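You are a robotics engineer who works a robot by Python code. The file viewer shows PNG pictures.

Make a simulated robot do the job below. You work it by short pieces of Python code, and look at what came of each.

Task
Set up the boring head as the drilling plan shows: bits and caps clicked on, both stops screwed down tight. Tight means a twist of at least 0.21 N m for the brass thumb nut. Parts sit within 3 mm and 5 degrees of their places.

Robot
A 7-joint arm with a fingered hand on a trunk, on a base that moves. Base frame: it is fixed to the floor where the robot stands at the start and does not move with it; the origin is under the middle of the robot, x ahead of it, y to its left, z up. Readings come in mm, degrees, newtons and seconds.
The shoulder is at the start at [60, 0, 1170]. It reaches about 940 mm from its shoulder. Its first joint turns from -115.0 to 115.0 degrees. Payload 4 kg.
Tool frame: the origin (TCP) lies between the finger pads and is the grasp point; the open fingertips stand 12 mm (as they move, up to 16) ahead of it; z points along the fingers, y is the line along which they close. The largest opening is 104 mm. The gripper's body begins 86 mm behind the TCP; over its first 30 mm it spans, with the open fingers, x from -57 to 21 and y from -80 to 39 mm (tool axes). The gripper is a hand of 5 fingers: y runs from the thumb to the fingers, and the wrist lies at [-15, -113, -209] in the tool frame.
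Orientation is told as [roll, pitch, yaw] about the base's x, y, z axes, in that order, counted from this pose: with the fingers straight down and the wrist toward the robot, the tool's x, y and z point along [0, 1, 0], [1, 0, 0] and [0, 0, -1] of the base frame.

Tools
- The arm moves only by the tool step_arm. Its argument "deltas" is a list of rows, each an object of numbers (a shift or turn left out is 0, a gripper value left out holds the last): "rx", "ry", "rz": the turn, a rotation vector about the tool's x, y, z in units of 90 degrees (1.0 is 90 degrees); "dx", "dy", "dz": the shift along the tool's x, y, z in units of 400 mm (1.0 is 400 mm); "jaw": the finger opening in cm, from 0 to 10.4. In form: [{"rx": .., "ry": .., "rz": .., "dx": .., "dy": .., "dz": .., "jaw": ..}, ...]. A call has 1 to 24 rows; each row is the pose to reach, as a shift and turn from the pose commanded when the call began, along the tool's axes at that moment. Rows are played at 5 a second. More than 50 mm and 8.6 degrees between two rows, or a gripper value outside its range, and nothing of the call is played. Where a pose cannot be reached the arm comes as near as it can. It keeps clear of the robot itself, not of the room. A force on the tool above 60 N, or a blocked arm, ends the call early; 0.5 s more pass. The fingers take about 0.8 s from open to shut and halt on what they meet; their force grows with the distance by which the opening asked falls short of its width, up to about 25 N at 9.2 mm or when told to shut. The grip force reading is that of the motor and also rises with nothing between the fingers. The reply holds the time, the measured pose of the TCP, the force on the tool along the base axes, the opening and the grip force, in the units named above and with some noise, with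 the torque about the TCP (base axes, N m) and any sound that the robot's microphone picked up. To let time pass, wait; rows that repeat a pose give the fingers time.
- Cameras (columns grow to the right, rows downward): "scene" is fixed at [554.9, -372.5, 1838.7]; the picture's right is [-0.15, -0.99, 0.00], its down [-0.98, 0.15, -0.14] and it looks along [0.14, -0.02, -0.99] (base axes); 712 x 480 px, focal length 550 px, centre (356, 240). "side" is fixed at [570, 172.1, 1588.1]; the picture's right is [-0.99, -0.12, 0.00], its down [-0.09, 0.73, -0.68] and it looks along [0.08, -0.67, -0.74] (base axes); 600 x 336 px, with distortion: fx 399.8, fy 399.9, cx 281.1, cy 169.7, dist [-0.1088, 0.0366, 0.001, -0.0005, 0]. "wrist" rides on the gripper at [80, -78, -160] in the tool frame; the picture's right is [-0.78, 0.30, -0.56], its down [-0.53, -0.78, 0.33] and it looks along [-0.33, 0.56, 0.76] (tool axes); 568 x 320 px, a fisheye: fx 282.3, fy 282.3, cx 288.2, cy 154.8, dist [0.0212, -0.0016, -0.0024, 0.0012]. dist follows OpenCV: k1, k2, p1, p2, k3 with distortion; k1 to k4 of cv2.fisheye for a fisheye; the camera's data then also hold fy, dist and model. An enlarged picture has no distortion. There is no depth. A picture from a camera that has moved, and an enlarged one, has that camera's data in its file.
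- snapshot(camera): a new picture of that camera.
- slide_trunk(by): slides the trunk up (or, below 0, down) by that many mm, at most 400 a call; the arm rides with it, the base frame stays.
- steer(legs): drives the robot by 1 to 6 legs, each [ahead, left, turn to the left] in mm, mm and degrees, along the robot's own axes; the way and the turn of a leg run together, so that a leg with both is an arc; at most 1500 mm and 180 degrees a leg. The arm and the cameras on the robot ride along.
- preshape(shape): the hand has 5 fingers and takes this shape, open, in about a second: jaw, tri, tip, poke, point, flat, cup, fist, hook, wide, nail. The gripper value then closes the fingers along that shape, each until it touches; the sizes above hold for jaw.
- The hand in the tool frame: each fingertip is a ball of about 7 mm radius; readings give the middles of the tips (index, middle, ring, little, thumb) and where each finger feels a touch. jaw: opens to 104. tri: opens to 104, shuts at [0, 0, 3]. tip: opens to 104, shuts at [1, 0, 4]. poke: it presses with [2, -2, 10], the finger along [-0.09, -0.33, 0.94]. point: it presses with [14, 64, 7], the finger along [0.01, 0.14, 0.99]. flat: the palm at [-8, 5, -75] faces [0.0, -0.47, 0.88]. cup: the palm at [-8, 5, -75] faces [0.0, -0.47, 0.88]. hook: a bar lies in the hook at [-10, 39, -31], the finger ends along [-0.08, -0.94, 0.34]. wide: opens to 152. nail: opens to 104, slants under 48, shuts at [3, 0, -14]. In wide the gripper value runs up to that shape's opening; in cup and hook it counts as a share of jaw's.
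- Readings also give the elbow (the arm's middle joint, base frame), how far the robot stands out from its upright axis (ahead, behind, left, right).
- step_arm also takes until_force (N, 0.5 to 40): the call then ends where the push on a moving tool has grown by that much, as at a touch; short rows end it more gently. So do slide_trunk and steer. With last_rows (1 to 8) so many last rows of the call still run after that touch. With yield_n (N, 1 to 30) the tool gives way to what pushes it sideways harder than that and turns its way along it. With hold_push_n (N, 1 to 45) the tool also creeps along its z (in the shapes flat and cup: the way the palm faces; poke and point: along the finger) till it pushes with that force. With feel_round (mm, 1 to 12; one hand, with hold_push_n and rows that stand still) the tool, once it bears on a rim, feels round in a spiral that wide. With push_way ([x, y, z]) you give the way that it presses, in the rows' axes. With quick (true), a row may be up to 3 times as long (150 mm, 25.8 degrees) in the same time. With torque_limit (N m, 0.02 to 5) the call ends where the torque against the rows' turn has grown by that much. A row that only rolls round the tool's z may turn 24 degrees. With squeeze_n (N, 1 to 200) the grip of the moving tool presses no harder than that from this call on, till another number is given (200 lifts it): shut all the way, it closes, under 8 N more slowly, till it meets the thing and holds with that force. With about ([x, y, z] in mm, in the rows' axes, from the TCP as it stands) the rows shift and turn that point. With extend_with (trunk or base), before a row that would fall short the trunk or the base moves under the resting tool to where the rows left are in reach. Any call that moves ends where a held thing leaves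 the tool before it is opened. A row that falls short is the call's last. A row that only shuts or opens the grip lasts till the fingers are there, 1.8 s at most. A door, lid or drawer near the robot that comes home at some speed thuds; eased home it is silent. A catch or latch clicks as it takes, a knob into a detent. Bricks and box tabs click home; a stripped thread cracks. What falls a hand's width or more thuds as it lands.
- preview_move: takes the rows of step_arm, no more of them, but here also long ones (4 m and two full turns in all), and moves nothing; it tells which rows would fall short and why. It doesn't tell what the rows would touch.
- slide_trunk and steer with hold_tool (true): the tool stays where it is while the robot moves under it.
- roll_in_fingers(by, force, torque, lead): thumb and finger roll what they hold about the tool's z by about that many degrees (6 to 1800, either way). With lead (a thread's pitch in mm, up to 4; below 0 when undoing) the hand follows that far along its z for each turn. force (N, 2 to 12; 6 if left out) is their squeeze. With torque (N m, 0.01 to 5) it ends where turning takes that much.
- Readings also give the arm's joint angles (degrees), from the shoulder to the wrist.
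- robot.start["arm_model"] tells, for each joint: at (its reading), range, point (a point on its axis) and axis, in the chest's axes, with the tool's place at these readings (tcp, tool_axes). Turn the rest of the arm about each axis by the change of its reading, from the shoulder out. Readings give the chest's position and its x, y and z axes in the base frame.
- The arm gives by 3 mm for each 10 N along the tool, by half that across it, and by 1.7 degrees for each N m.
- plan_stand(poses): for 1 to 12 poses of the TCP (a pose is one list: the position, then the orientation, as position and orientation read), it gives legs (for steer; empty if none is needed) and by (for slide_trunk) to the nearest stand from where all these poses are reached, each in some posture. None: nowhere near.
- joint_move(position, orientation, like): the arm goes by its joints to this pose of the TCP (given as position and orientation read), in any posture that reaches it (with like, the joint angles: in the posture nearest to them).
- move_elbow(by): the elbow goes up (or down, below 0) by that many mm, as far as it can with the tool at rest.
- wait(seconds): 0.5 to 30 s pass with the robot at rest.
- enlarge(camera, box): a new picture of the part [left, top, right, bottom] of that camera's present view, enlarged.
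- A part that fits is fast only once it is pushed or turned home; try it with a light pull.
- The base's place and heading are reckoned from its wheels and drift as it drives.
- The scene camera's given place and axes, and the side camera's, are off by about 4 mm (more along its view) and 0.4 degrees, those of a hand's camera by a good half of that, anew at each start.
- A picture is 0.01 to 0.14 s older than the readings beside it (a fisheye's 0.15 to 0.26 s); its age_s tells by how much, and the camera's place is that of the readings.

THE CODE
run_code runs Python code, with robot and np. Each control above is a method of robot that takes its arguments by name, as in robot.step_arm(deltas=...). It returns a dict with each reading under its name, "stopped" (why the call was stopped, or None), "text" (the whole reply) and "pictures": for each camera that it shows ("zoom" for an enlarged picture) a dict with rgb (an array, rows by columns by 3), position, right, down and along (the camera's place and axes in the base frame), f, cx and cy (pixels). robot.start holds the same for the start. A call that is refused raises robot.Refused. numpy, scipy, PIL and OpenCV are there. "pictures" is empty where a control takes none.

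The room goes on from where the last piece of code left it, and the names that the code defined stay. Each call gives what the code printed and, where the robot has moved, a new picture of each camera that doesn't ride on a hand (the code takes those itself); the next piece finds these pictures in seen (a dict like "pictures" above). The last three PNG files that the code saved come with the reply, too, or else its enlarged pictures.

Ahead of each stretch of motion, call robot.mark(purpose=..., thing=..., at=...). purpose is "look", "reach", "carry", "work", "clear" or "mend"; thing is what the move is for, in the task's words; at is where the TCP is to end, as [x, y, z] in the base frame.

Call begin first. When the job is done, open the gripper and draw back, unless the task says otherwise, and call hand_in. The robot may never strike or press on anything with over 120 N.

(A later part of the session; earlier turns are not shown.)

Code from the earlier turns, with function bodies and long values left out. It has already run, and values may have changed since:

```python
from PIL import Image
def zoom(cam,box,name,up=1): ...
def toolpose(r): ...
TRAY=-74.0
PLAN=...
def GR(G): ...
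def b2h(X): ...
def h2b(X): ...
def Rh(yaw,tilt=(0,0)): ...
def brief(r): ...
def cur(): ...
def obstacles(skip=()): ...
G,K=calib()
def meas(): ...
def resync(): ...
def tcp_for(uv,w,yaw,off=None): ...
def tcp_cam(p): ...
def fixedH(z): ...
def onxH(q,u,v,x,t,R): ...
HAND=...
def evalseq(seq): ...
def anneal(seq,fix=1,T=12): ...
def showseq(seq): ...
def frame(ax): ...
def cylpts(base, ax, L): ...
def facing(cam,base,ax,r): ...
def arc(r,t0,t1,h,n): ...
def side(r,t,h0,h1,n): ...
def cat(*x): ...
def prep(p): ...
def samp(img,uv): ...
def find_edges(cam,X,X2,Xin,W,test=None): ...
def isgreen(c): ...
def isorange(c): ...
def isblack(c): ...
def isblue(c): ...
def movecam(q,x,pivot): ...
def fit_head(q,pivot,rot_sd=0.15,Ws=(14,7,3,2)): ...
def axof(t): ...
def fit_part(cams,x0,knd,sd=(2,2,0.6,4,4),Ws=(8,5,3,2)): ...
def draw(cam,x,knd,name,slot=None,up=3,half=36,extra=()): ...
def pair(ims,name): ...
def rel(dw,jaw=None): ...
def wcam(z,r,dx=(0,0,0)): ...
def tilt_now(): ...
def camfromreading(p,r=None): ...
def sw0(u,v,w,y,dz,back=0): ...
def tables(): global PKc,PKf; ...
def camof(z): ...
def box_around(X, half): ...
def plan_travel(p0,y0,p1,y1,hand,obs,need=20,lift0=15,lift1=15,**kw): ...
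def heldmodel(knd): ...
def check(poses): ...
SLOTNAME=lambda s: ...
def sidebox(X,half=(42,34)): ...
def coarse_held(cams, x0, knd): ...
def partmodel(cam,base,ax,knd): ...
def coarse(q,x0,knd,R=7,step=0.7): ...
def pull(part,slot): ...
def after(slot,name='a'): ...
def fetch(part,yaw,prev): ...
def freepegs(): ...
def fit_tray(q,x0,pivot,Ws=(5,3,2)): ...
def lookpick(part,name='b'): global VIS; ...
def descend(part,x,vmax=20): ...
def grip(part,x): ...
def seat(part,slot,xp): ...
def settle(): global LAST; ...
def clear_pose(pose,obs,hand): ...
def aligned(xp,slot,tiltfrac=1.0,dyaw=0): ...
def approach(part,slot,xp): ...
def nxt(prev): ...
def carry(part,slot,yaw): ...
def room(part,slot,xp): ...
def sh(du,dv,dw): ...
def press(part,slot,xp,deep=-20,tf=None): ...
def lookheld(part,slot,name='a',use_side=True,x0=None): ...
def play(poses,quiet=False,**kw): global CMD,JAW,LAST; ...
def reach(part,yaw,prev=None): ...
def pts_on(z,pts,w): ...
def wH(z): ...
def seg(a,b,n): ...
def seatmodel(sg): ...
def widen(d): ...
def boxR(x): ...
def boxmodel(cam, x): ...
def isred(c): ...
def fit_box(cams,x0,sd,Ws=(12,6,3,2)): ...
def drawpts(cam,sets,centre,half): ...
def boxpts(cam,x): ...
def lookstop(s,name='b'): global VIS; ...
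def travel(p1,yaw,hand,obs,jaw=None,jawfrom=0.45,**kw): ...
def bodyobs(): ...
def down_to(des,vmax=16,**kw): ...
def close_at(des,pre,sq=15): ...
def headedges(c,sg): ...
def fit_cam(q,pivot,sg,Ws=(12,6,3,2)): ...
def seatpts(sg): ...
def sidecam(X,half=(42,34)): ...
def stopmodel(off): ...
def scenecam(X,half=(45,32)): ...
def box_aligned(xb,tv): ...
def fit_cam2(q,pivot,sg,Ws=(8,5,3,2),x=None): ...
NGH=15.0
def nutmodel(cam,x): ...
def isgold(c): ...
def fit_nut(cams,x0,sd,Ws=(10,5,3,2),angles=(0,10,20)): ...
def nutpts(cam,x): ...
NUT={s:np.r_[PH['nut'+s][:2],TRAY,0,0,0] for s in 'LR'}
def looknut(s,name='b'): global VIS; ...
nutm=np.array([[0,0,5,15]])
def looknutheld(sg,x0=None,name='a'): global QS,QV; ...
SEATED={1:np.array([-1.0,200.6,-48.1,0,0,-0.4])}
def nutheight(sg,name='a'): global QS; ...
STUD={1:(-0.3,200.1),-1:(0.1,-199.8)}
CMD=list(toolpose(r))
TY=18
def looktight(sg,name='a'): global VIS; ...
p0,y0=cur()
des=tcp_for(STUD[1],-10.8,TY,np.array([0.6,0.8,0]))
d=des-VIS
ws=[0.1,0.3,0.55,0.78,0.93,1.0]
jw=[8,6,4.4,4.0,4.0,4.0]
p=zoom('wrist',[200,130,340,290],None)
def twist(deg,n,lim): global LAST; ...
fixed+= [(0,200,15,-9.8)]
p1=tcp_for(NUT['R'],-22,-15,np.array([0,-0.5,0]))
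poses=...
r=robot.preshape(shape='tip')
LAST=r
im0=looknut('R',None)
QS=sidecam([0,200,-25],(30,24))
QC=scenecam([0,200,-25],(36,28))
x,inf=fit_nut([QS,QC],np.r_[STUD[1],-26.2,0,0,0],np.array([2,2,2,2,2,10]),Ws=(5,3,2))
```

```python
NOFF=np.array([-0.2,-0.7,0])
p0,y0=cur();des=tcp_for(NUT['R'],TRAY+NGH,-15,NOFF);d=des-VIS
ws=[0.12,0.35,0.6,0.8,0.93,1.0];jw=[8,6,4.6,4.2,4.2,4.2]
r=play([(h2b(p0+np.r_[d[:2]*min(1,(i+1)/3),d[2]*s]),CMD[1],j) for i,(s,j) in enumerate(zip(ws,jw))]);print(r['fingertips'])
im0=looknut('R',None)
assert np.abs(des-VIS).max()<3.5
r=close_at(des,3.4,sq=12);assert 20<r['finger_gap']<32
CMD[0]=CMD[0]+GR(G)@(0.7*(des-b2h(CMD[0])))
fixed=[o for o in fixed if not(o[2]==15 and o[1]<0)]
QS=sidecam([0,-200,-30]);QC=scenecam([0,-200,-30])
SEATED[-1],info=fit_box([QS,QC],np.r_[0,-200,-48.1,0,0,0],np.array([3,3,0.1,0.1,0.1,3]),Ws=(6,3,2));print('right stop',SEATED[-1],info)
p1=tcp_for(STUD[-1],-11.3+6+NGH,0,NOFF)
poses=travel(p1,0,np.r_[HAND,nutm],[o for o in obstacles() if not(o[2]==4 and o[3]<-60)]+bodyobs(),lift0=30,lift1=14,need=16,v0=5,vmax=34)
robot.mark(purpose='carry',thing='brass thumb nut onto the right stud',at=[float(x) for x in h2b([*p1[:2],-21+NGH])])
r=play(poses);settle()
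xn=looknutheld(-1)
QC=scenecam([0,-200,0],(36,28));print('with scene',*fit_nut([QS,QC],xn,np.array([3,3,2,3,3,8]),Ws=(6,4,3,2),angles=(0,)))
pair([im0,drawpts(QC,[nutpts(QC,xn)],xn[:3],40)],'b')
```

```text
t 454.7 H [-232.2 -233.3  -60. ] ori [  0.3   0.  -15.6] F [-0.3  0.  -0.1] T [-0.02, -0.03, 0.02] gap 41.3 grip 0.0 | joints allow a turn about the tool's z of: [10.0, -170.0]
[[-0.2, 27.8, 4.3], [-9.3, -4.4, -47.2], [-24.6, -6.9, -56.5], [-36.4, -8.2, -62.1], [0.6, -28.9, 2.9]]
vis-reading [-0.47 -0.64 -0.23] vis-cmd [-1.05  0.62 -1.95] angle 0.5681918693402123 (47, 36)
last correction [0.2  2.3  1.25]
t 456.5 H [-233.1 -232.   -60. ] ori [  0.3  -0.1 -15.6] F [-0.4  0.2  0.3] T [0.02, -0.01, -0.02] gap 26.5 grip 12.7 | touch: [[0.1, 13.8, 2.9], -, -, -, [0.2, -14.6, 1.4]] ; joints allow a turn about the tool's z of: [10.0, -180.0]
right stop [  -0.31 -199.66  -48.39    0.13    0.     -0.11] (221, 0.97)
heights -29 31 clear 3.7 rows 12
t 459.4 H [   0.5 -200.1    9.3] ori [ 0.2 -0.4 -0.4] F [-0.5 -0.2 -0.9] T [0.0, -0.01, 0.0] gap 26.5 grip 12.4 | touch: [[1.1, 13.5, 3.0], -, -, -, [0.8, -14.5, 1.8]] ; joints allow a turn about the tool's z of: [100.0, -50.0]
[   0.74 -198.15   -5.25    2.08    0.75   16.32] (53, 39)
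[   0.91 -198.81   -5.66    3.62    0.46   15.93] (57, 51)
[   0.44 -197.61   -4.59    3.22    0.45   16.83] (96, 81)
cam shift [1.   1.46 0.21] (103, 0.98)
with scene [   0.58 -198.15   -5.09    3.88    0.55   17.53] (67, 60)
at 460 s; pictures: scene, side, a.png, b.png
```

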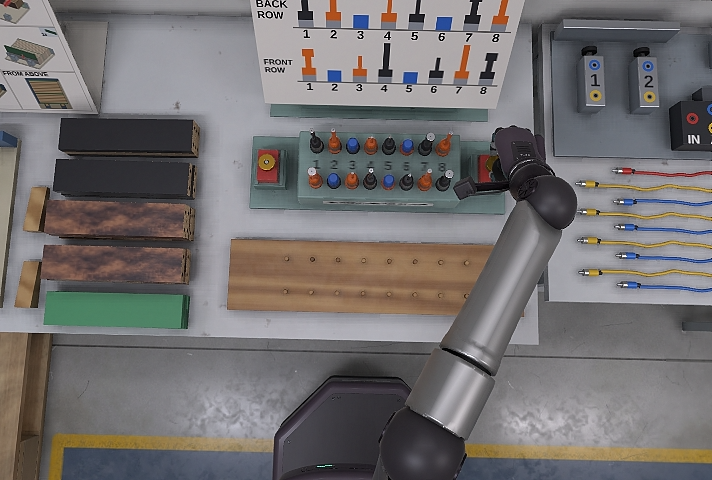

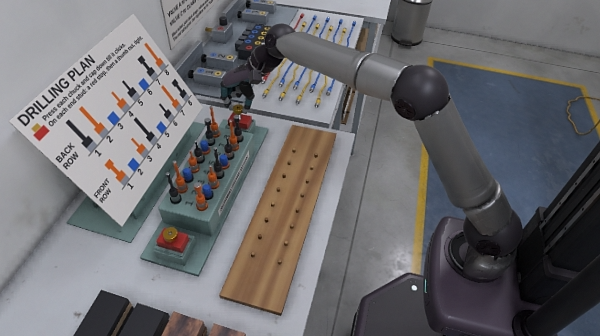

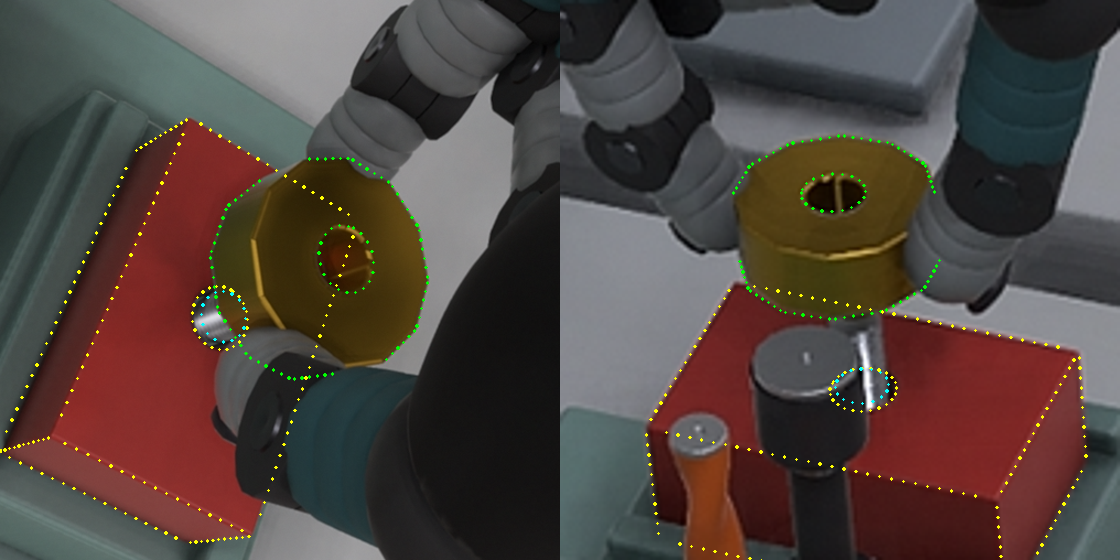

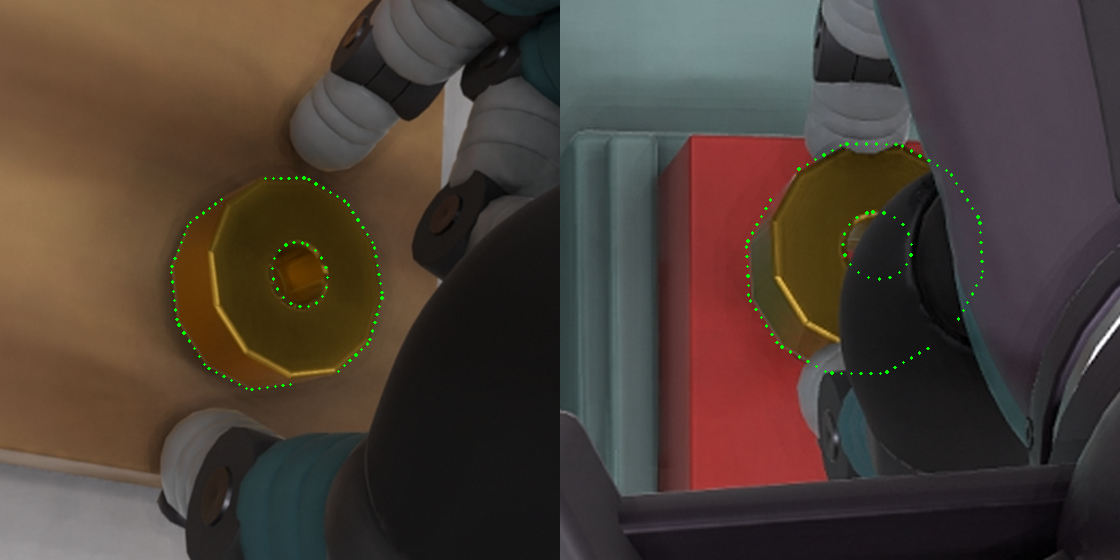

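```python
xb=np.array([0.6,-198.15,-5.1,2.2,0.3,0]);fb=box_aligned(xb,STUD[-1]);w0=meas()[2]-xb[2]
r=play([fb(-6,0.8)]+[fb(w) for w in(-7.5,-9,-11,-13,-15,-17.5,-20,-23,-26)],until_force=3.5)
print('nut base at',meas()[2]-w0)
xn=looknutheld(-1,x0=np.r_[0.1,-199.8,meas()[2]-w0,0,0,16])
```

```text
t 462.6 H [   0.3 -201.6   -6.6] ori [-1.8 -0.2 -0.6] F [-1.   0.5  0.8] T [0.04, -0.01, -0.01] gap 26.4 grip 11.8 | touch: [[1.0, 13.9, 3.0], -, -, -, [-0.1, -15.0, 3.0]] ; joints allow a turn about the tool's z of: [100.0, -50.0] ; stopped in row 10: the force on the tool changed by as much as was asked; the commanded pose now lies on the row's line, as far along as the tool got
nut base at -20.900487604480492
[  -0.15 -198.83  -20.11    0.88    0.44   17.94] (55, 49)
[   0.02 -199.63  -21.      2.19   -0.15   19.14] (50, 46)
[  -0.11 -198.95  -20.26    0.73    0.64   17.92] (94, 81)
cam shift [ 1.58  1.97 -0.21] (93, 0.96)
at 463 s; pictures: scene, side, a.png
```

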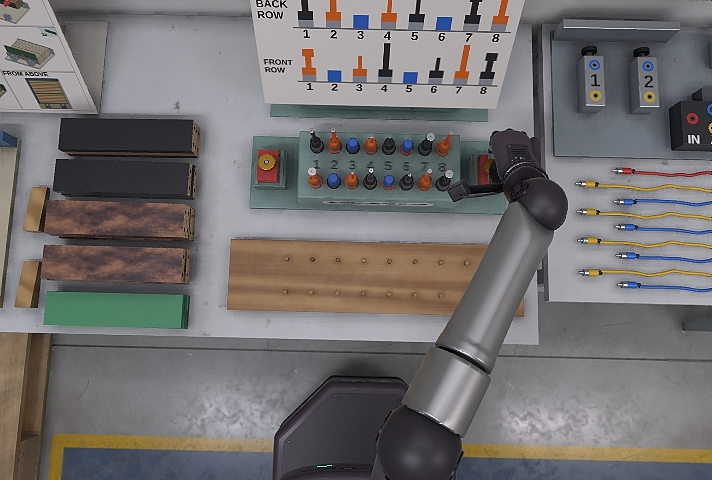

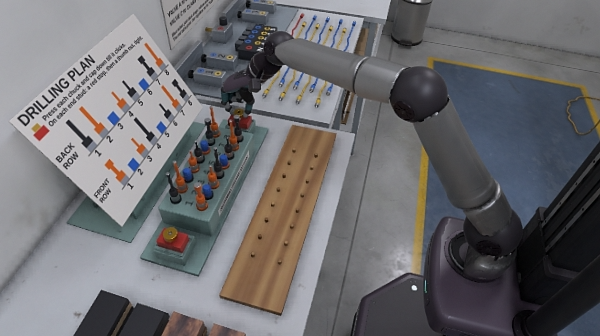

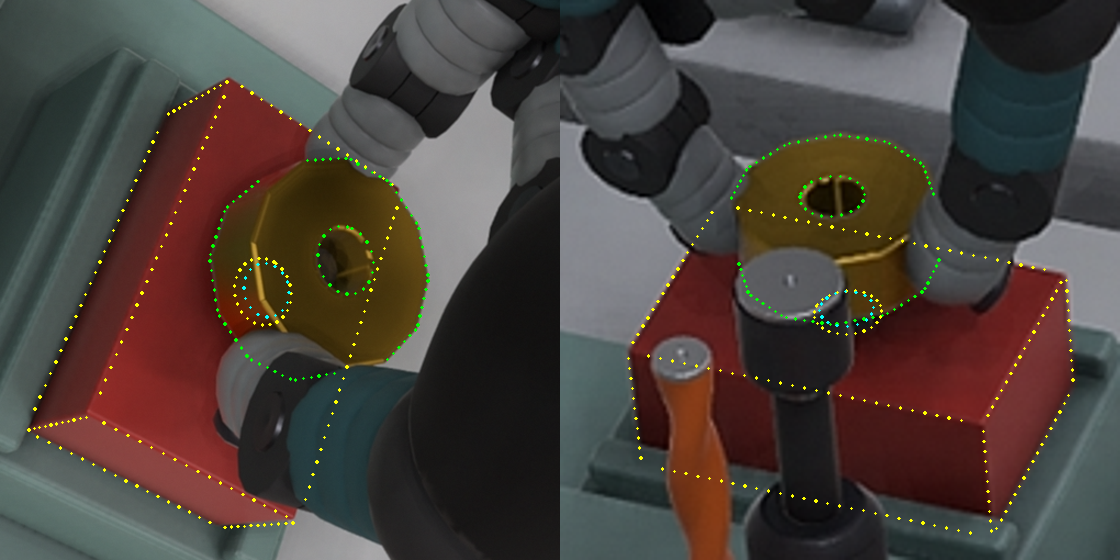

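```python
robot.mark(purpose='work',thing='screw down the right brass thumb nut',at=[float(x) for x in rel(-5)[0]])
r=robot.roll_in_fingers(by=1080,force=7,torque=0.08,lead=1.25);LAST=r;CMD=list(toolpose(r));brief(r);print(r['stopped'])
o=nutheight(-1)
```

```text
t 514.2 H [   1.3 -202.1  -10.3] ori [-1.8 -0.3 -0.5] F [-0.3  0.1 -0.5] T [-0.03, 0.01, 0.01] gap 33.5 grip 0.0 | fingers rolled: 1079.0 ; strokes: 26
None
[   0.09 -198.77  -24.66    0.67   -0.08    1.84] (63, 54)
[   0.36 -199.79  -25.25   -0.09    0.15    2.71] (53, 38)
at 514 s; pictures: scene, side, a.png
```

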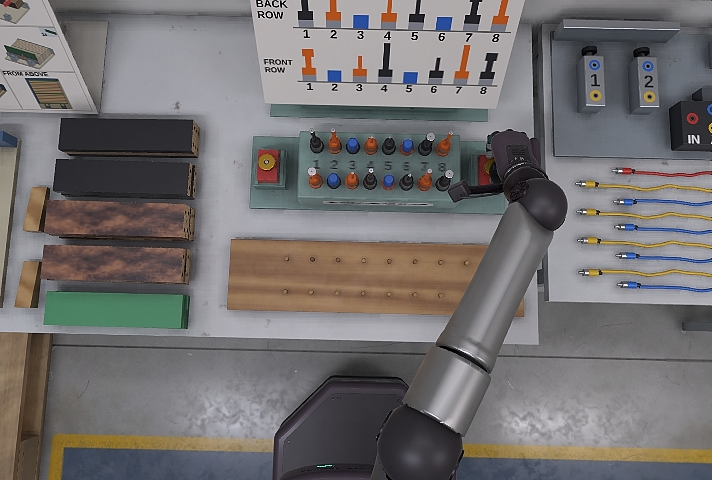

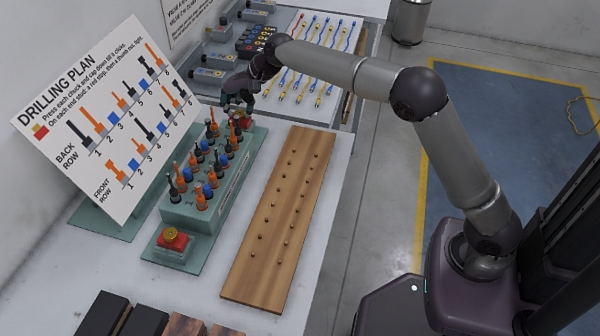

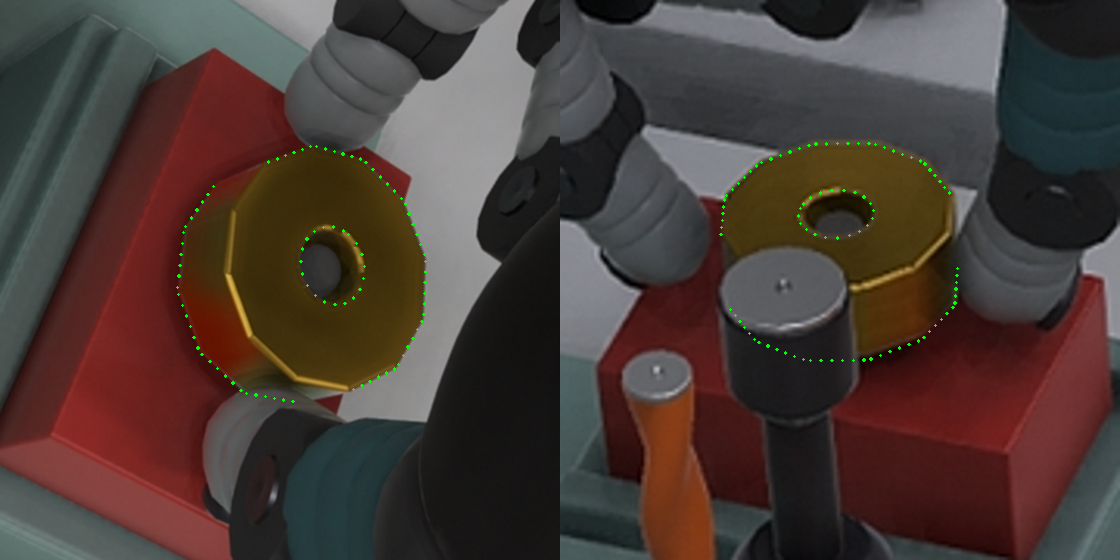

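```python
r=robot.roll_in_fingers(by=540,force=7,torque=0.08,lead=1.25);LAST=r;CMD=list(toolpose(r));brief(r);print(r['stopped'])
o=nutheight(-1)
```

```text
t 534.7 H [   1.5 -203.2  -12.7] ori [-1.8 -0.3 -0.5] F [ 0.5  0.7 -0.6] T [0.01, 0.02, -0.03] gap 30.5 grip 0.1 | mean force: [-0.41, -0.16, 0.16] ; fingers rolled: 355.0 ; strokes: 9 ; stopped: the twist at the wrist rose to the torque asked for
the twist at the wrist rose to the torque asked for
[   0.07 -198.65  -25.66    0.6     0.08   -5.4 ] (54, 44)
[   0.14 -199.78  -26.18    1.56   -0.06   25.21] (41, 37)
at 535 s; pictures: scene, side, a.png
```

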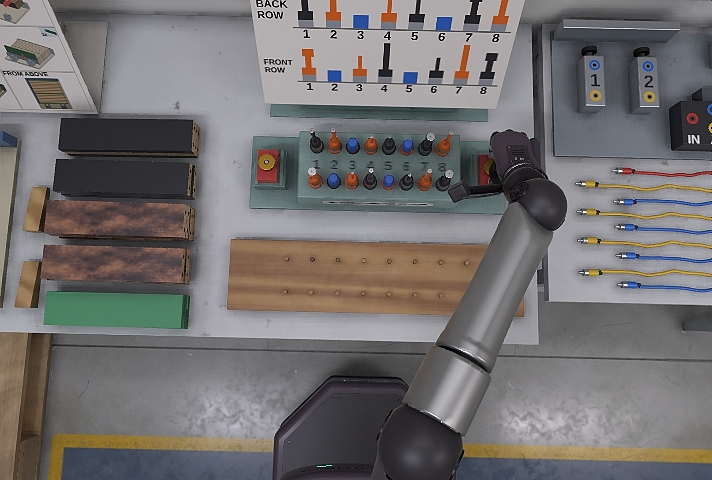

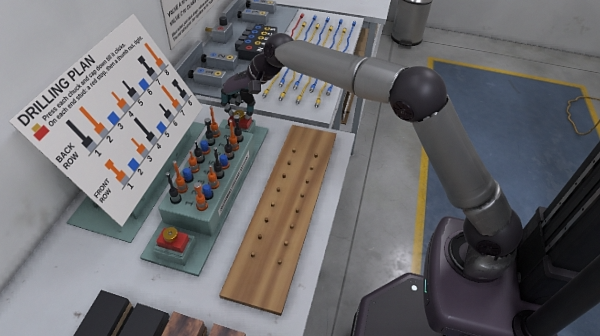

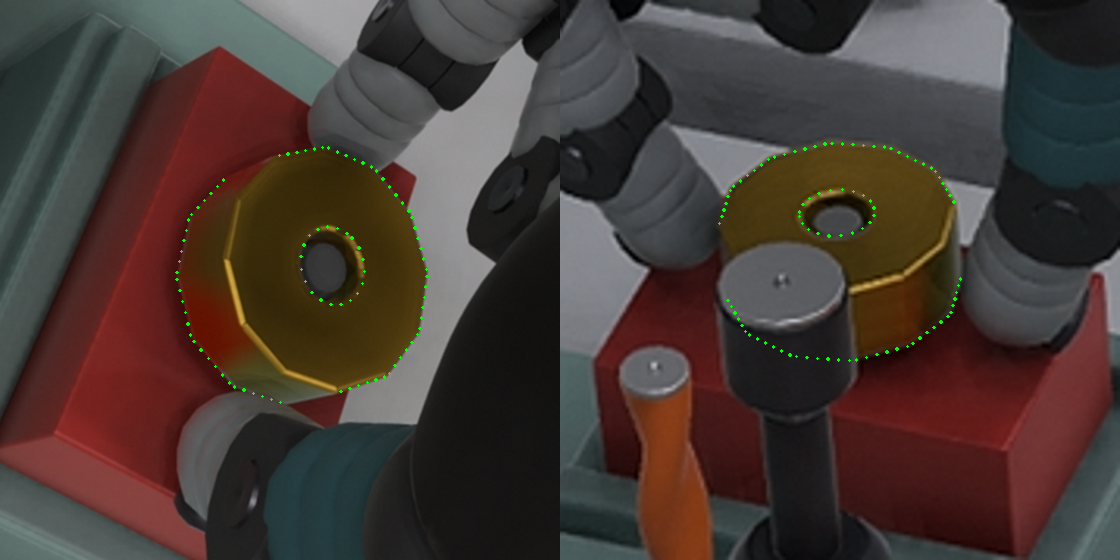

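```python
p0,y0=cur();t0=tilt_now();TY=36;print(p0,y0,t0,LAST['time'])
p1=tcp_for(STUD[-1],18,TY,np.array([0.6,0.8,0]))
robot.mark(purpose='reach',thing='right brass thumb nut, for the last twist',at=[float(x) for x in h2b([*p1[:2],-11])])
poses=[(h2b(p0+[0,0,5]),Rh(y0,t0),3.8),(h2b(p0+[0,0,12]),Rh(y0+2,t0),None)]
for s in (0.17,0.37,0.57,0.75,0.9,1.0):
    poses.append((h2b(np.r_[p0[:2]+(p1-p0)[:2]*s,p0[2]+12+(18-p0[2]-12)*min(1,s*1.8)]),Rh(y0+2+(TY-y0-2)*s,t0*(1-s)),None))
print('room',min(clear_pose(p,[o for o in obstacles() if o[3]>0],widen(36))[0] for p in poses))
check(poses);r=play(poses)
r=robot.preshape(shape='tri');LAST=r;brief(r)
xn,im=looktight(-1)
```

```text
[   1.49 -203.19  -12.69] -0.5332490125854804 [-1.78 -0.26] 534.7
room 28.7
t 536.8 H [  -1.5 -198.7   20. ] ori [-0.3 -0.1 36.2] F [ 0.6 -0.4  0.4] T [-0.03, 0.01, 0.0] gap 35.6 grip 0.0 | joints allow a turn about the tool's z of: [140.0, -10.0]
t 537.7 H [  -1.6 -198.9   19.8] ori [-0.3 -0.1 36.2] F [-0.1  0.5 -0.5] T [0.0, 0.0, -0.01] gap 95.4 grip 0.0 | 
shift [ 2.42  0.39 -2.09] (108, 0.96) nut [   0.1  -200.21  -26.18   -0.03    0.04   24.38] (51, 47) VIS [   0.85 -198.06   17.72]
at 538 s; pictures: scene, side, a.png
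```

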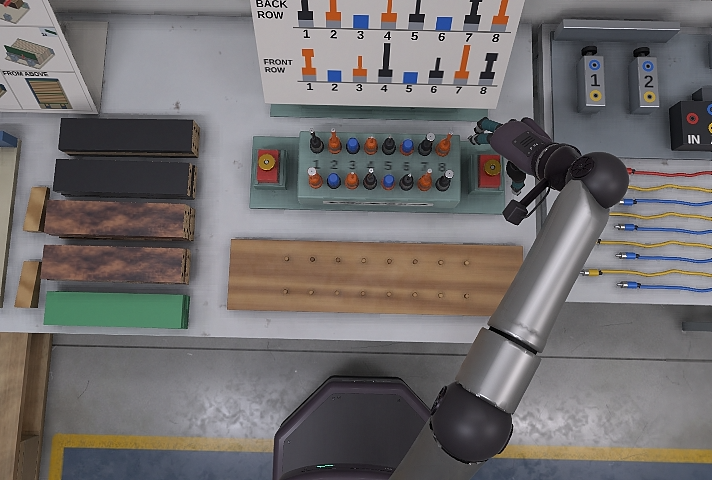

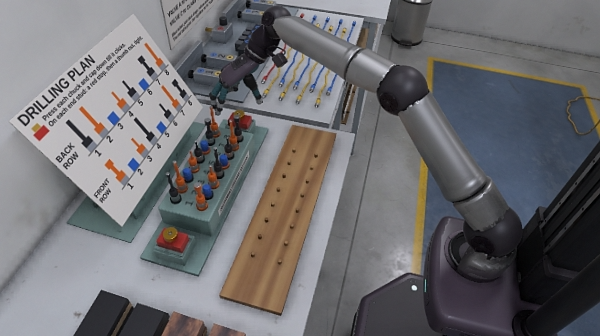

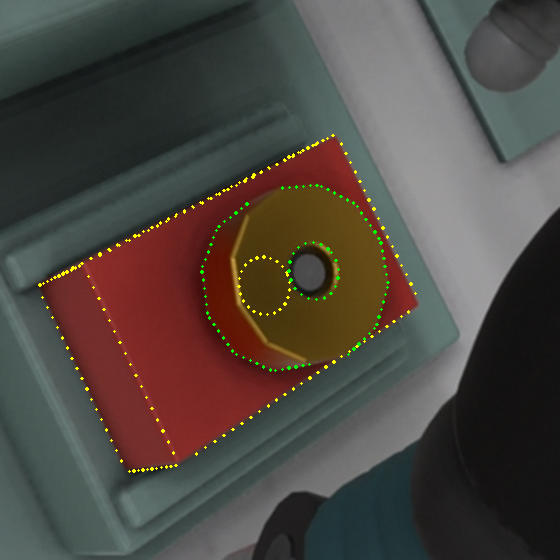

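```python
p0,y0=cur();des=tcp_for(STUD[-1],-10.8,TY,np.array([0.6,0.8,0]));d=des-VIS
print(p0,y0,des,d,VIS,TY)
ws=[0.1,0.3,0.55,0.78,0.93,1.0];jw=[8,6,4.4,4.0,4.0,4.0]
r=play([(h2b(p0+np.r_[d[:2]*min(1,(i+1)/3),d[2]*s]),CMD[1],j) for i,(s,j) in enumerate(zip(ws,jw))])
print(r['text'])
xn,im0=looktight(-1,None)
print(xn,VIS,des)
```

```text
[  -0.19 -200.76   18.  ] 35.99999999999999 [  -0.19 -200.76  -10.8 ] [ -1.05  -2.69 -28.52] [   0.85 -198.06   17.72] 36
t 541.5 H [  -1.6 -202.    -9.3] ori [-0.3 -0.1 36.2] F [-0.2  0.4  0.7] T [-0.03, -0.02, -0.03] gap 38.9 grip 0.1 | joints allow a turn about the tool's z of: [140.0, -20.0]
time: 541.5
position: [778.4, -644.3, 898.5]
orientation: [-0.3, -0.1, 26.4]
force: [-0.1, 0.4, 0.7]
torque: [-0.03, -0.02, -0.03]
finger_gap: 38.9
grip_force: 0.1
shape: tri
fingertips: [[9.2, 27.0, 3.9], [-9.1, 26.8, 3.9], [-25.7, -7.0, -54.6], [-36.4, -8.0, -61.5], [0.0, -27.5, 3.3]]
joint angles: [24.6, 51.5, -5.2, 40.3, 38.6, 73.3, -70.5]
elbow: [404.0, -492.2, 1118.6]
joints allow a turn about the tool's z of: [140.0, -20.0]
trunk travel left (down, up): [-482.0, 508.0]
robot x, y, heading: [118.7, -327.6, -10.5]
stands out: [764.0, 276.0, 276.0, 343.0]
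chest position: [122.7, -323.8, 902.4]
chest axes: [[0.9843, -0.1762, -0.002], [0.1762, 0.9843, 0.0003], [0.0019, -0.0006, 1.0]]
shift [ 1.58  0.98 -1.22] (83, 0.95) nut [   0.18 -200.17  -26.19   -0.      0.05   -4.19] (38, 37) VIS [  -0.05 -200.64  -10.51]
[   0.18 -200.17  -26.19   -0.      0.05   -4.19] [  -0.05 -200.64  -10.51] [  -0.19 -200.76  -10.8 ]
at 542 s; pictures: scene, side, 538_zoom.png
```

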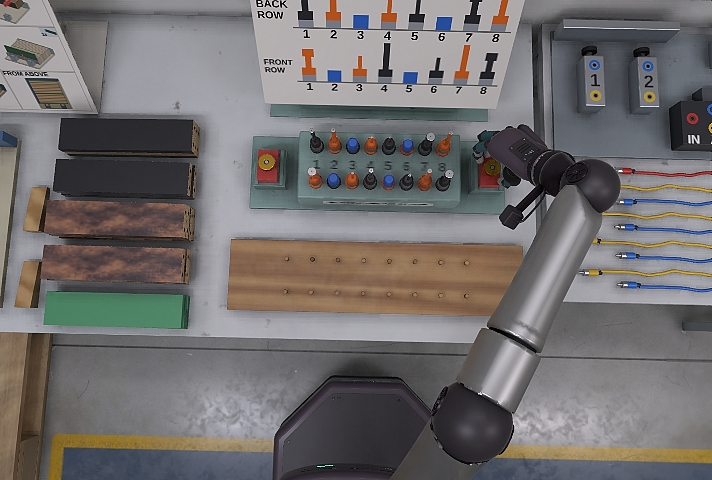

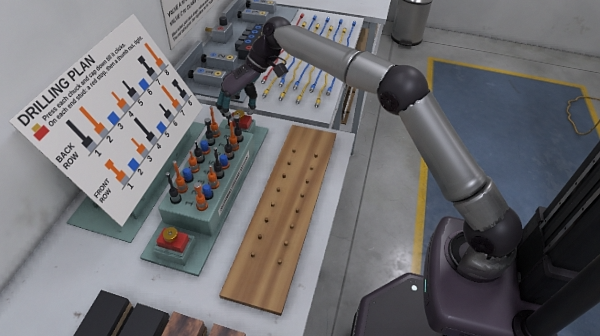

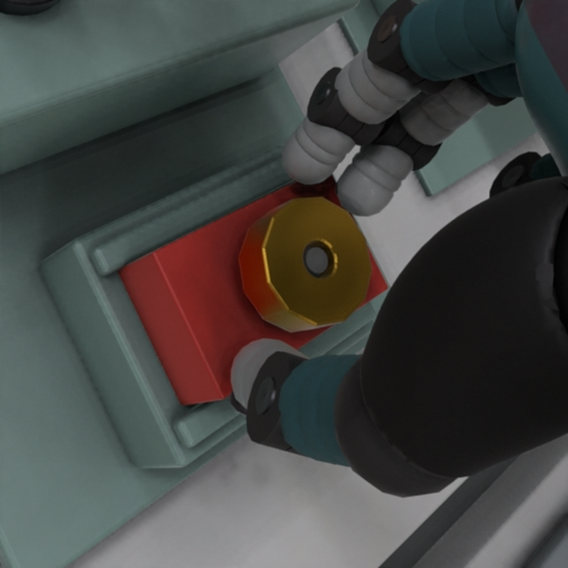

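```python
r=close_at(des,3.2,sq=200)
print(r['text'])
if r['stopped'] is None and 20<r['finger_gap']<34:
    robot.mark(purpose='work',thing='tighten the right brass thumb nut',at=[float(x) for x in CMD[0]])
    r=twist(48,24,0.27)
    print(r['text'])
    xn2,im1=looktight(-1,'a')
```

```text
last correction [-0.14 -0.12 -0.29]
t 543.2 H [  -1.8 -201.4   -8.9] ori [-0.3 -0.2 36.4] F [-0.7  1.7  0. ] T [0.02, -0.03, 0.12] gap 18.3 grip 25.0 | mean force: [0.16, 0.81, 0.09] ; touch: [[6.6, 13.4, 4.7], [-9.7, 14.5, 3.6], -, -, [-0.8, -11.7, 2.7]] ; joints allow a turn about the tool's z of: [140.0, -20.0]
time: 543.2
position: [778.3, -643.7, 898.9]
orientation: [-0.3, -0.2, 26.6]
force: [-0.4, 1.8, 0.0]
mean force: [0.16, 0.81, 0.09]
torque: [0.02, -0.03, 0.12]
finger_gap: 18.3
grip_force: 25.0
shape: tri
fingertips: [[8.8, 16.0, 4.0], [-9.3, 19.0, 4.0], [-24.9, -7.0, -61.1], [-36.0, -6.8, -67.5], [-1.0, -17.5, 3.3]]
touch: [[6.6, 13.4, 4.7], [-9.7, 14.5, 3.6], -, -, [-0.8, -11.7, 2.7]]
joint angles: [24.6, 51.5, -5.2, 40.4, 38.7, 73.4, -70.6]
elbow: [404.0, -492.2, 1118.6]
joints allow a turn about the tool's z of: [140.0, -20.0]
trunk travel left (down, up): [-482.0, 508.0]
robot x, y, heading: [118.6, -327.6, -10.4]
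stands out: [760.0, 276.0, 276.0, 343.0]
chest position: [122.7, -323.6, 902.4]
chest axes: [[0.9844, -0.1761, -0.0019], [0.1761, 0.9844, 0.0], [0.0019, -0.0004, 1.0]]
at 543 s; pictures: scene, side
```

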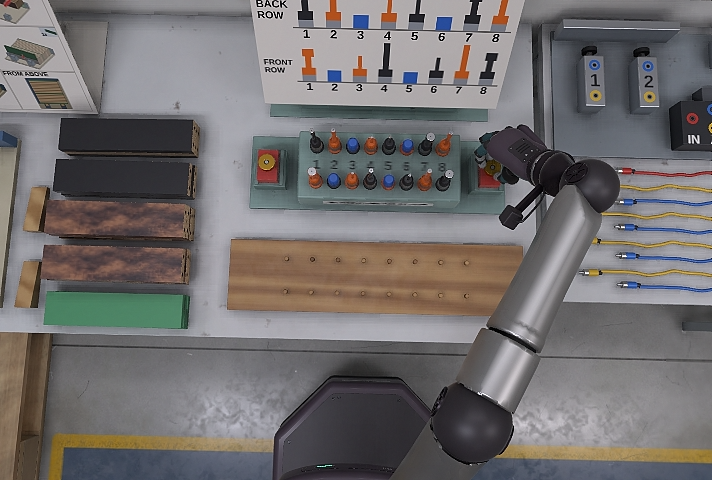

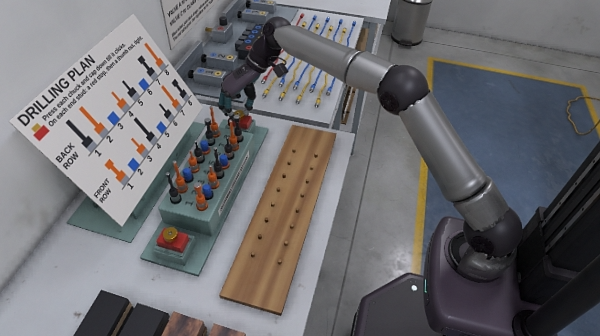

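```python
xn2,im1=looktight(-1,'a')
ts=[]
for i in range(8):
    s=robot.snapshot(camera='side')
    ts.append(s.get('torque'))
print(ts)
print(s['text'][:600])
```

```text
shift [ 1.25  1.42 -1.29] (78, 0.95) nut [   0.16 -200.17  -26.2     0.02    0.04   21.03] (34, 29) VIS [  -0.56 -199.62  -10.17]
[None, None, None, None, None, None, None, None]
taken
at 543 s; pictures: a.png
```

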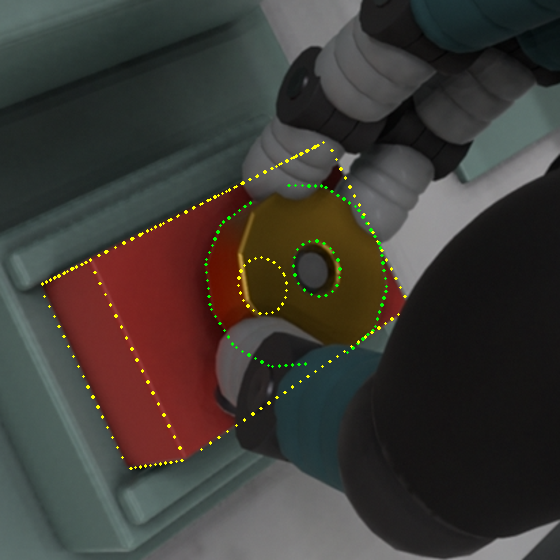

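```python
robot.mark(purpose='work',thing='tighten the right brass thumb nut',at=[float(x) for x in CMD[0]])
r=twist(48,24,0.16)
print(r['text'])
xn3,im2=looktight(-1,'a')
```

```text
t 545.8 H [  -1.7 -199.8   -9.6] ori [-0.1 -0.1 20.5] F [ 0.7  1.7 -0.4] T [-0.01, -0.02, 0.26] gap 17.8 grip 25.1 | touch: [[6.2, 12.3, 4.8], [-7.7, 16.3, 4.4], -, -, [-2.8, -12.5, 2.3]] ; joints allow a turn about the tool's z of: [120.0, -30.0] ; stopped in row 9: the torque grew by the amount asked; the commanded pose is now the measured one
[[8.8, 15.2, 3.7], [-9.3, 19.0, 4.0], [-24.5, -5.9, -64.1], [-37.0, -5.9, -70.1], [-4.5, -17.0, 2.0]]
time: 545.8
position: [778.6, -642.1, 898.2]
orientation: [-0.1, -0.1, 10.7]
force: [1.0, 1.6, -0.4]
torque: [-0.01, -0.02, 0.26]
finger_gap: 17.8
grip_force: 25.1
shape: tri
fingertips: [[8.8, 15.2, 3.7], [-9.3, 19.0, 4.0], [-24.5, -5.9, -64.1], [-37.0, -5.9, -70.1], [-4.5, -17.0, 2.0]]
touch: [[6.2, 12.3, 4.8], [-7.7, 16.3, 4.4], -, -, [-2.8, -12.5, 2.3]]
joint angles: [20.8, 45.2, -9.0, 51.8, 37.9, 60.9, -58.9]
elbow: [389.9, -463.9, 1149.6]
joints allow a turn about the tool's z of: [120.0, -30.0]
trunk travel left (down, up): [-482.0, 508.0]
robot x, y, heading: [118.7, -327.7, -10.5]
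stands out: [762.0, 276.0, 276.0, 313.0]
chest position: [122.7, -323.6, 902.4]
chest axes: [[0.9843, -0.1766, -0.0019], [0.1766, 0.9843, 0.0], [0.0019, -0.0003, 1.0]]
stopped in row 9: the torque grew by the amount asked; the commanded pose is now the measured one
shift [ 0.28  1.2  -0.74] (72, 0.96) nut [   0.35 -200.21  -26.17   -0.     -0.01   -5.01] (36, 33) VIS [  -1.69 -198.18  -10.32]
at 546 s; pictures: scene, side, a.png
```

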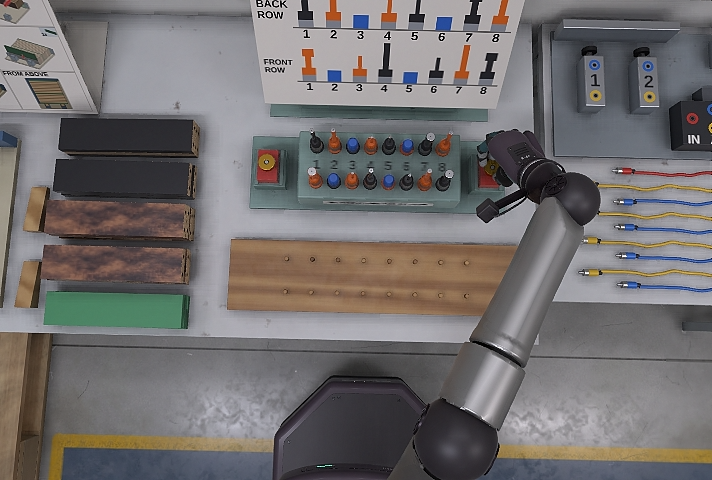

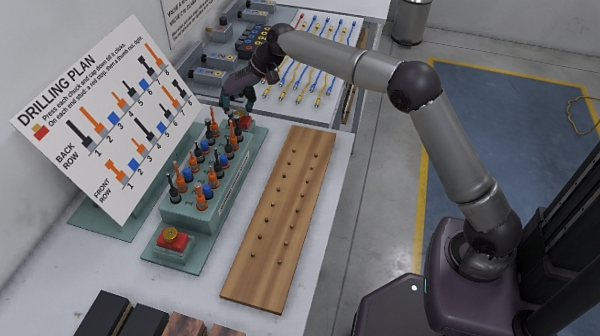

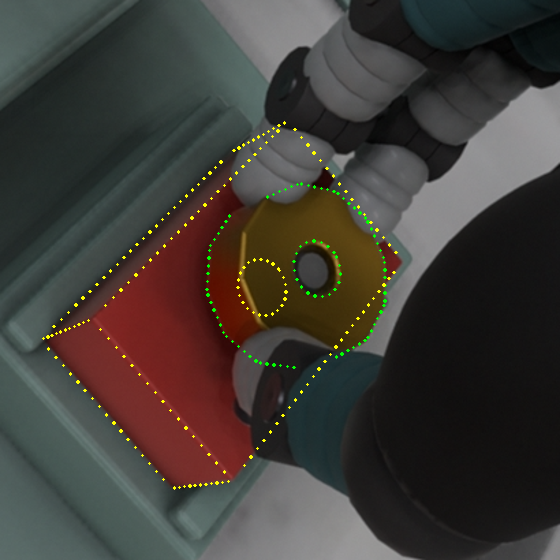

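```python
for i in range(2):
    w=robot.wait(seconds=0.5);print(w['torque'],w['force'],w['orientation'],w['fingertips'])
```

```text
[0.02, -0.03, 0.32] [0.9, 1.6, 0.0] [0.0, -0.1, 10.8] [[8.8, 15.2, 3.7], [-9.3, 19.0, 4.0], [-24.5, -5.9, -64.1], [-37.0, -5.9, -70.1], [-4.5, -17.0, 2.0]]
[0.0, 0.01, 0.32] [-0.2, 1.2, -0.6] [0.1, -0.1, 10.8] [[8.5, 14.9, 4.7], [-11.4, 18.8, 3.8], [-24.5, -5.9, -64.1], [-37.0, -5.9, -70.1], [-1.6, -16.6, 1.8]]
at 547 s; pictures: scene, side
```

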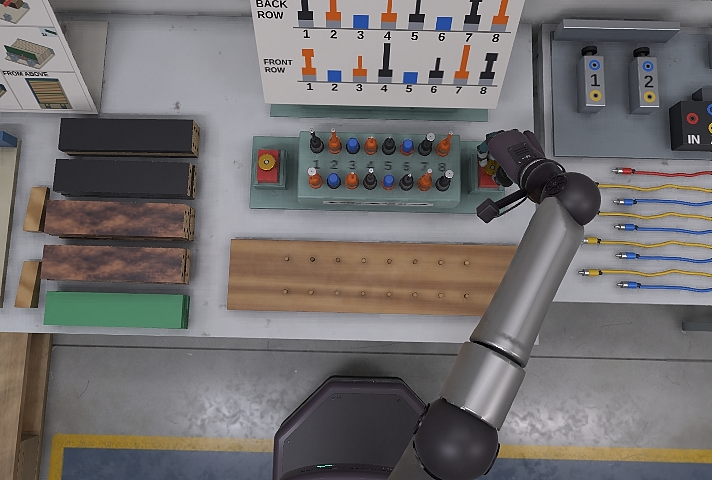

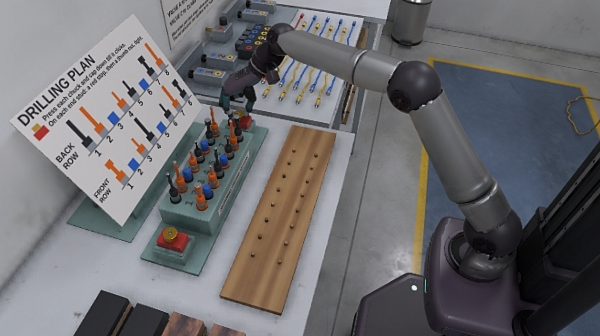

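```python
print(cur())
```

```text
(array([  -1.73, -199.79,   -9.58]), np.float64(20.46680219915031))
at 547 s; pictures: none, as the robot has not moved
```

```python
goal=np.array([-200,-230,90.])
obs=[o for o in obstacles() if not(o[2]==20 and o[3]==-26) and not(o[2]==4 and o[1]==-200)]+bodyobs()
robot.mark(purpose='clear',thing='let go of the right brass thumb nut and draw back',at=[float(x) for x in h2b(goal)])
poses=travel(goal,10,widen(6),obs)
print(np.round([b2h(p[0]) for p in poses],1))
r=play([(CMD[0],CMD[1],4.4)])
if r['stopped'] is None and r['finger_gap']>38:
    r=play(poses)
    print(r['text'])
```

```text
heights 15 106 clear 23.2 rows 11
[[  -1.7 -199.8    0.2]
 [  -6.3 -200.5   15.8]
 [ -27.  -203.6   27. ]
 [ -54.8 -207.9   39.7]
 [ -86.8 -212.8   54.3]
 [-119.  -217.7   69. ]
 [-149.6 -222.3   83. ]
 [-174.3 -226.1   94.3]
 [-192.6 -228.9  102.6]
 [-200.  -230.    96.3]
 [-200.  -230.    90. ]]
t 548.4 H [  -1.8 -200.2   -9.5] ori [ 0.  -0.2 20. ] F [ 0.2 -0.1  0.3] T [0.02, -0.01, 0.04] gap 44.7 grip 0.2 | mean force: [-0.02, 0.18, 0.18] ; joints allow a turn about the tool's z of: [120.0, -30.0]
t 551.1 H [-200.9 -228.4   88.2] ori [-0.1  0.1 10. ] F [ 0.4  0.1 -0.2] T [0.0, 0.03, -0.01] gap 44.7 grip 0.0 | joints allow a turn about the tool's z of: [160.0, -80.0]
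time: 551.1
position: [577.4, -636.5, 995.8]
orientation: [-0.1, 0.1, 0.2]
force: [0.4, 0.0, -0.2]
torque: [0.0, 0.03, -0.01]
finger_gap: 44.7
grip_force: 0.0
shape: tri
fingertips: [[8.1, 29.0, 3.8], [-8.7, 28.8, 4.0], [-24.9, -7.4, -55.3], [-36.0, -9.0, -62.0], [0.0, -30.0, 3.1]]
joint angles: [27.0, 12.9, -13.6, 83.3, 34.6, 62.6, -60.4]
elbow: [241.2, -381.5, 1240.1]
joints allow a turn about the tool's z of: [160.0, -80.0]
trunk travel left (down, up): [-482.0, 508.0]
robot x, y, heading: [118.7, -327.6, -10.5]
stands out: [571.0, 276.0, 276.0, 320.0]
chest position: [122.3, -323.3, 902.3]
chest axes: [[0.9843, -0.1762, -0.001], [0.1762, 0.9843, 0.0001], [0.001, -0.0002, 1.0]]
at 551 s; pictures: scene, side
```

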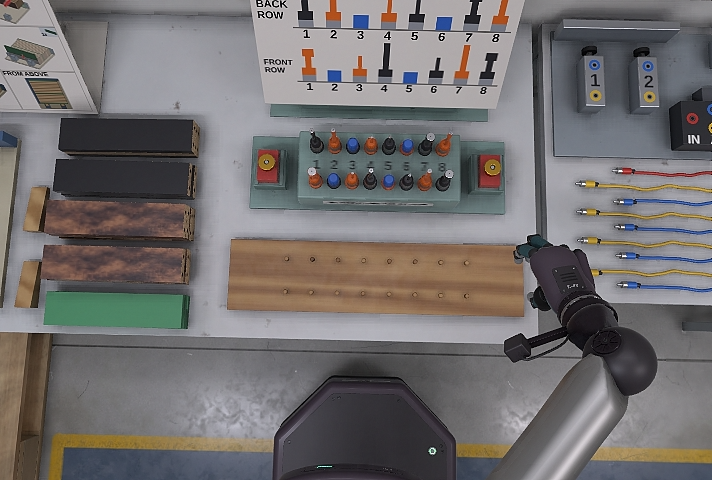

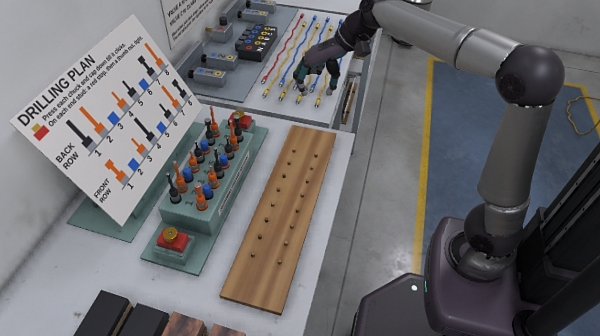

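```python
from PIL import Image
a=robot.enlarge(camera='side',box=[130,90,290,280])['pictures']['zoom']['rgb'];Image.fromarray(a).save('f1.png')
b=robot.enlarge(camera='scene',box=[240,0,520,225])['pictures']['zoom']['rgb'];Image.fromarray(b).save('f2.png')
c=robot.enlarge(camera='side',box=[0,5,215,235])['pictures']['zoom']['rgb'];Image.fromarray(c).save('f3.png')
print(PLAN)
```

```text
{'B1': 'KL', 'B2': 'OL', 'B3': 'C', 'B4': 'OS', 'B5': 'KS', 'B6': 'C', 'B7': 'KW', 'B8': 'OL', 'F1': 'OW', 'F2': 'C', 'F3': 'OS', 'F4': 'KL', 'F5': 'C', 'F6': 'KS', 'F7': 'OL', 'F8': 'KW'}
at 551 s; pictures: f1.png, f2.png, f3.png
```

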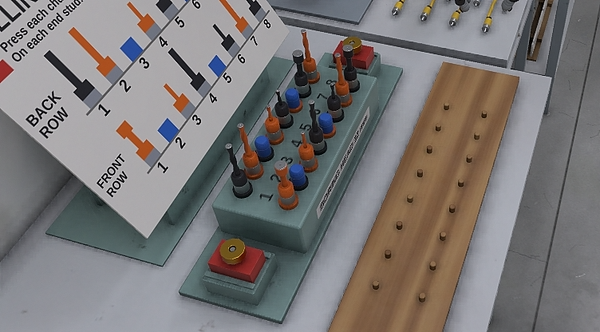

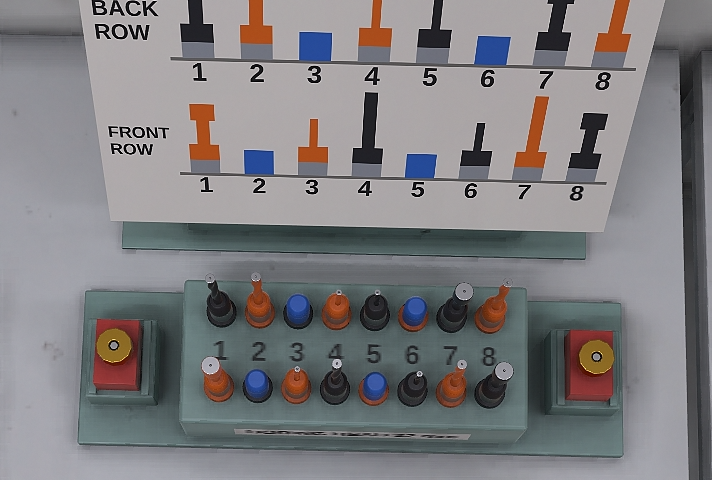

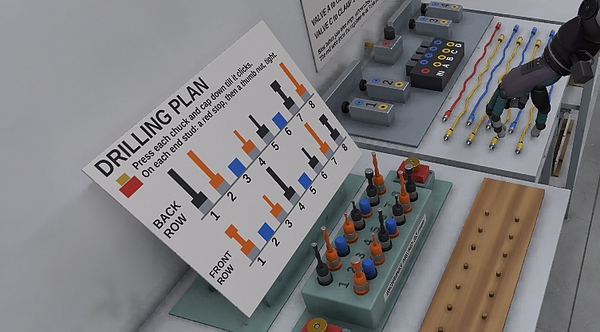

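```python
a=robot.enlarge(camera='side',box=[150,100,260,225])['pictures']['zoom']['rgb'];Image.fromarray(a).save('g1.png')
b=robot.enlarge(camera='side',box=[140,215,215,275])['pictures']['zoom']['rgb'];Image.fromarray(b).save('g2.png')
c=robot.snapshot(camera='wrist')['pictures']['wrist']['rgb'];Image.fromarray(c).resize((1136,640),Image.LANCZOS).save('g3.png')
```

```text
at 551 s; pictures: g1.png, g2.png, g3.png
```

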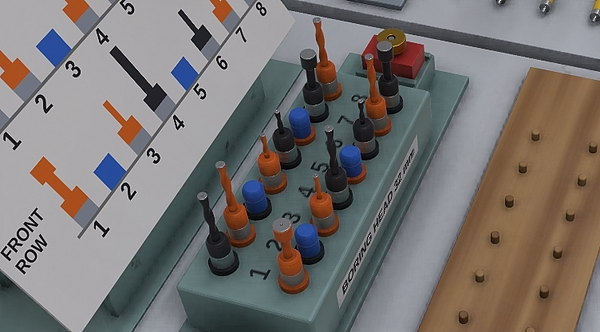

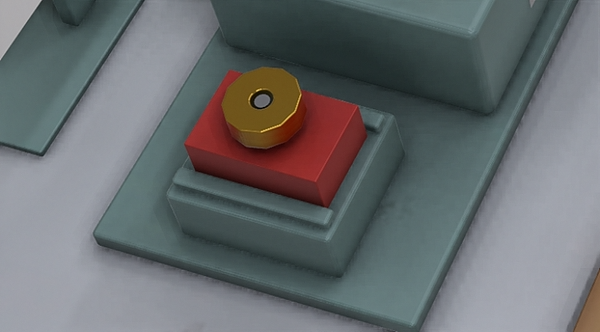

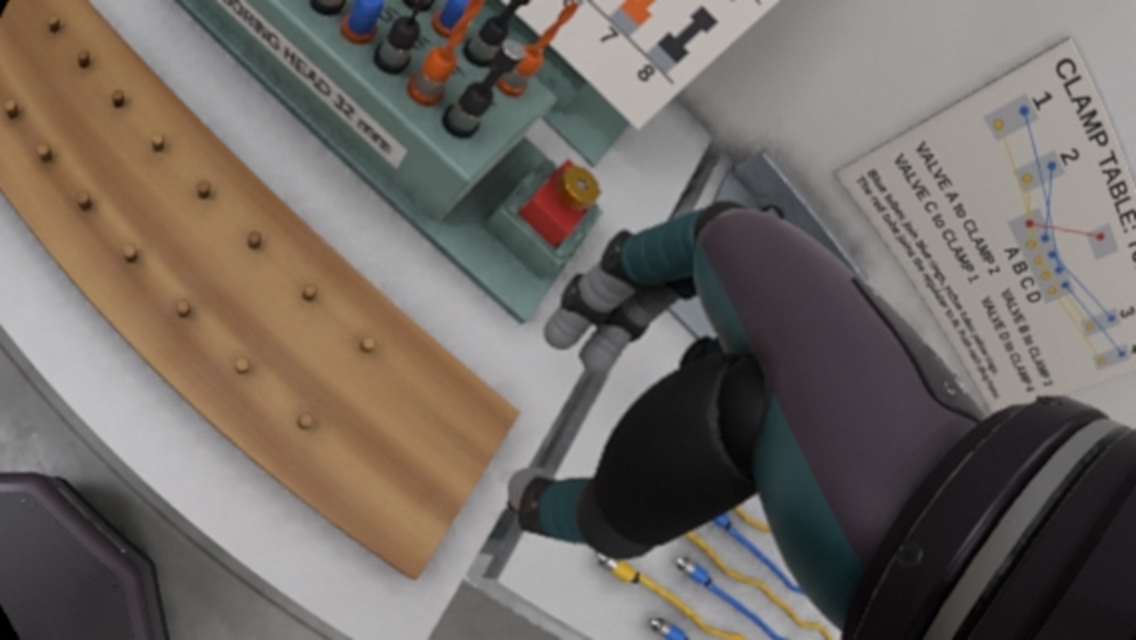

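Request:
hand_in()

```text
Handed in.
```

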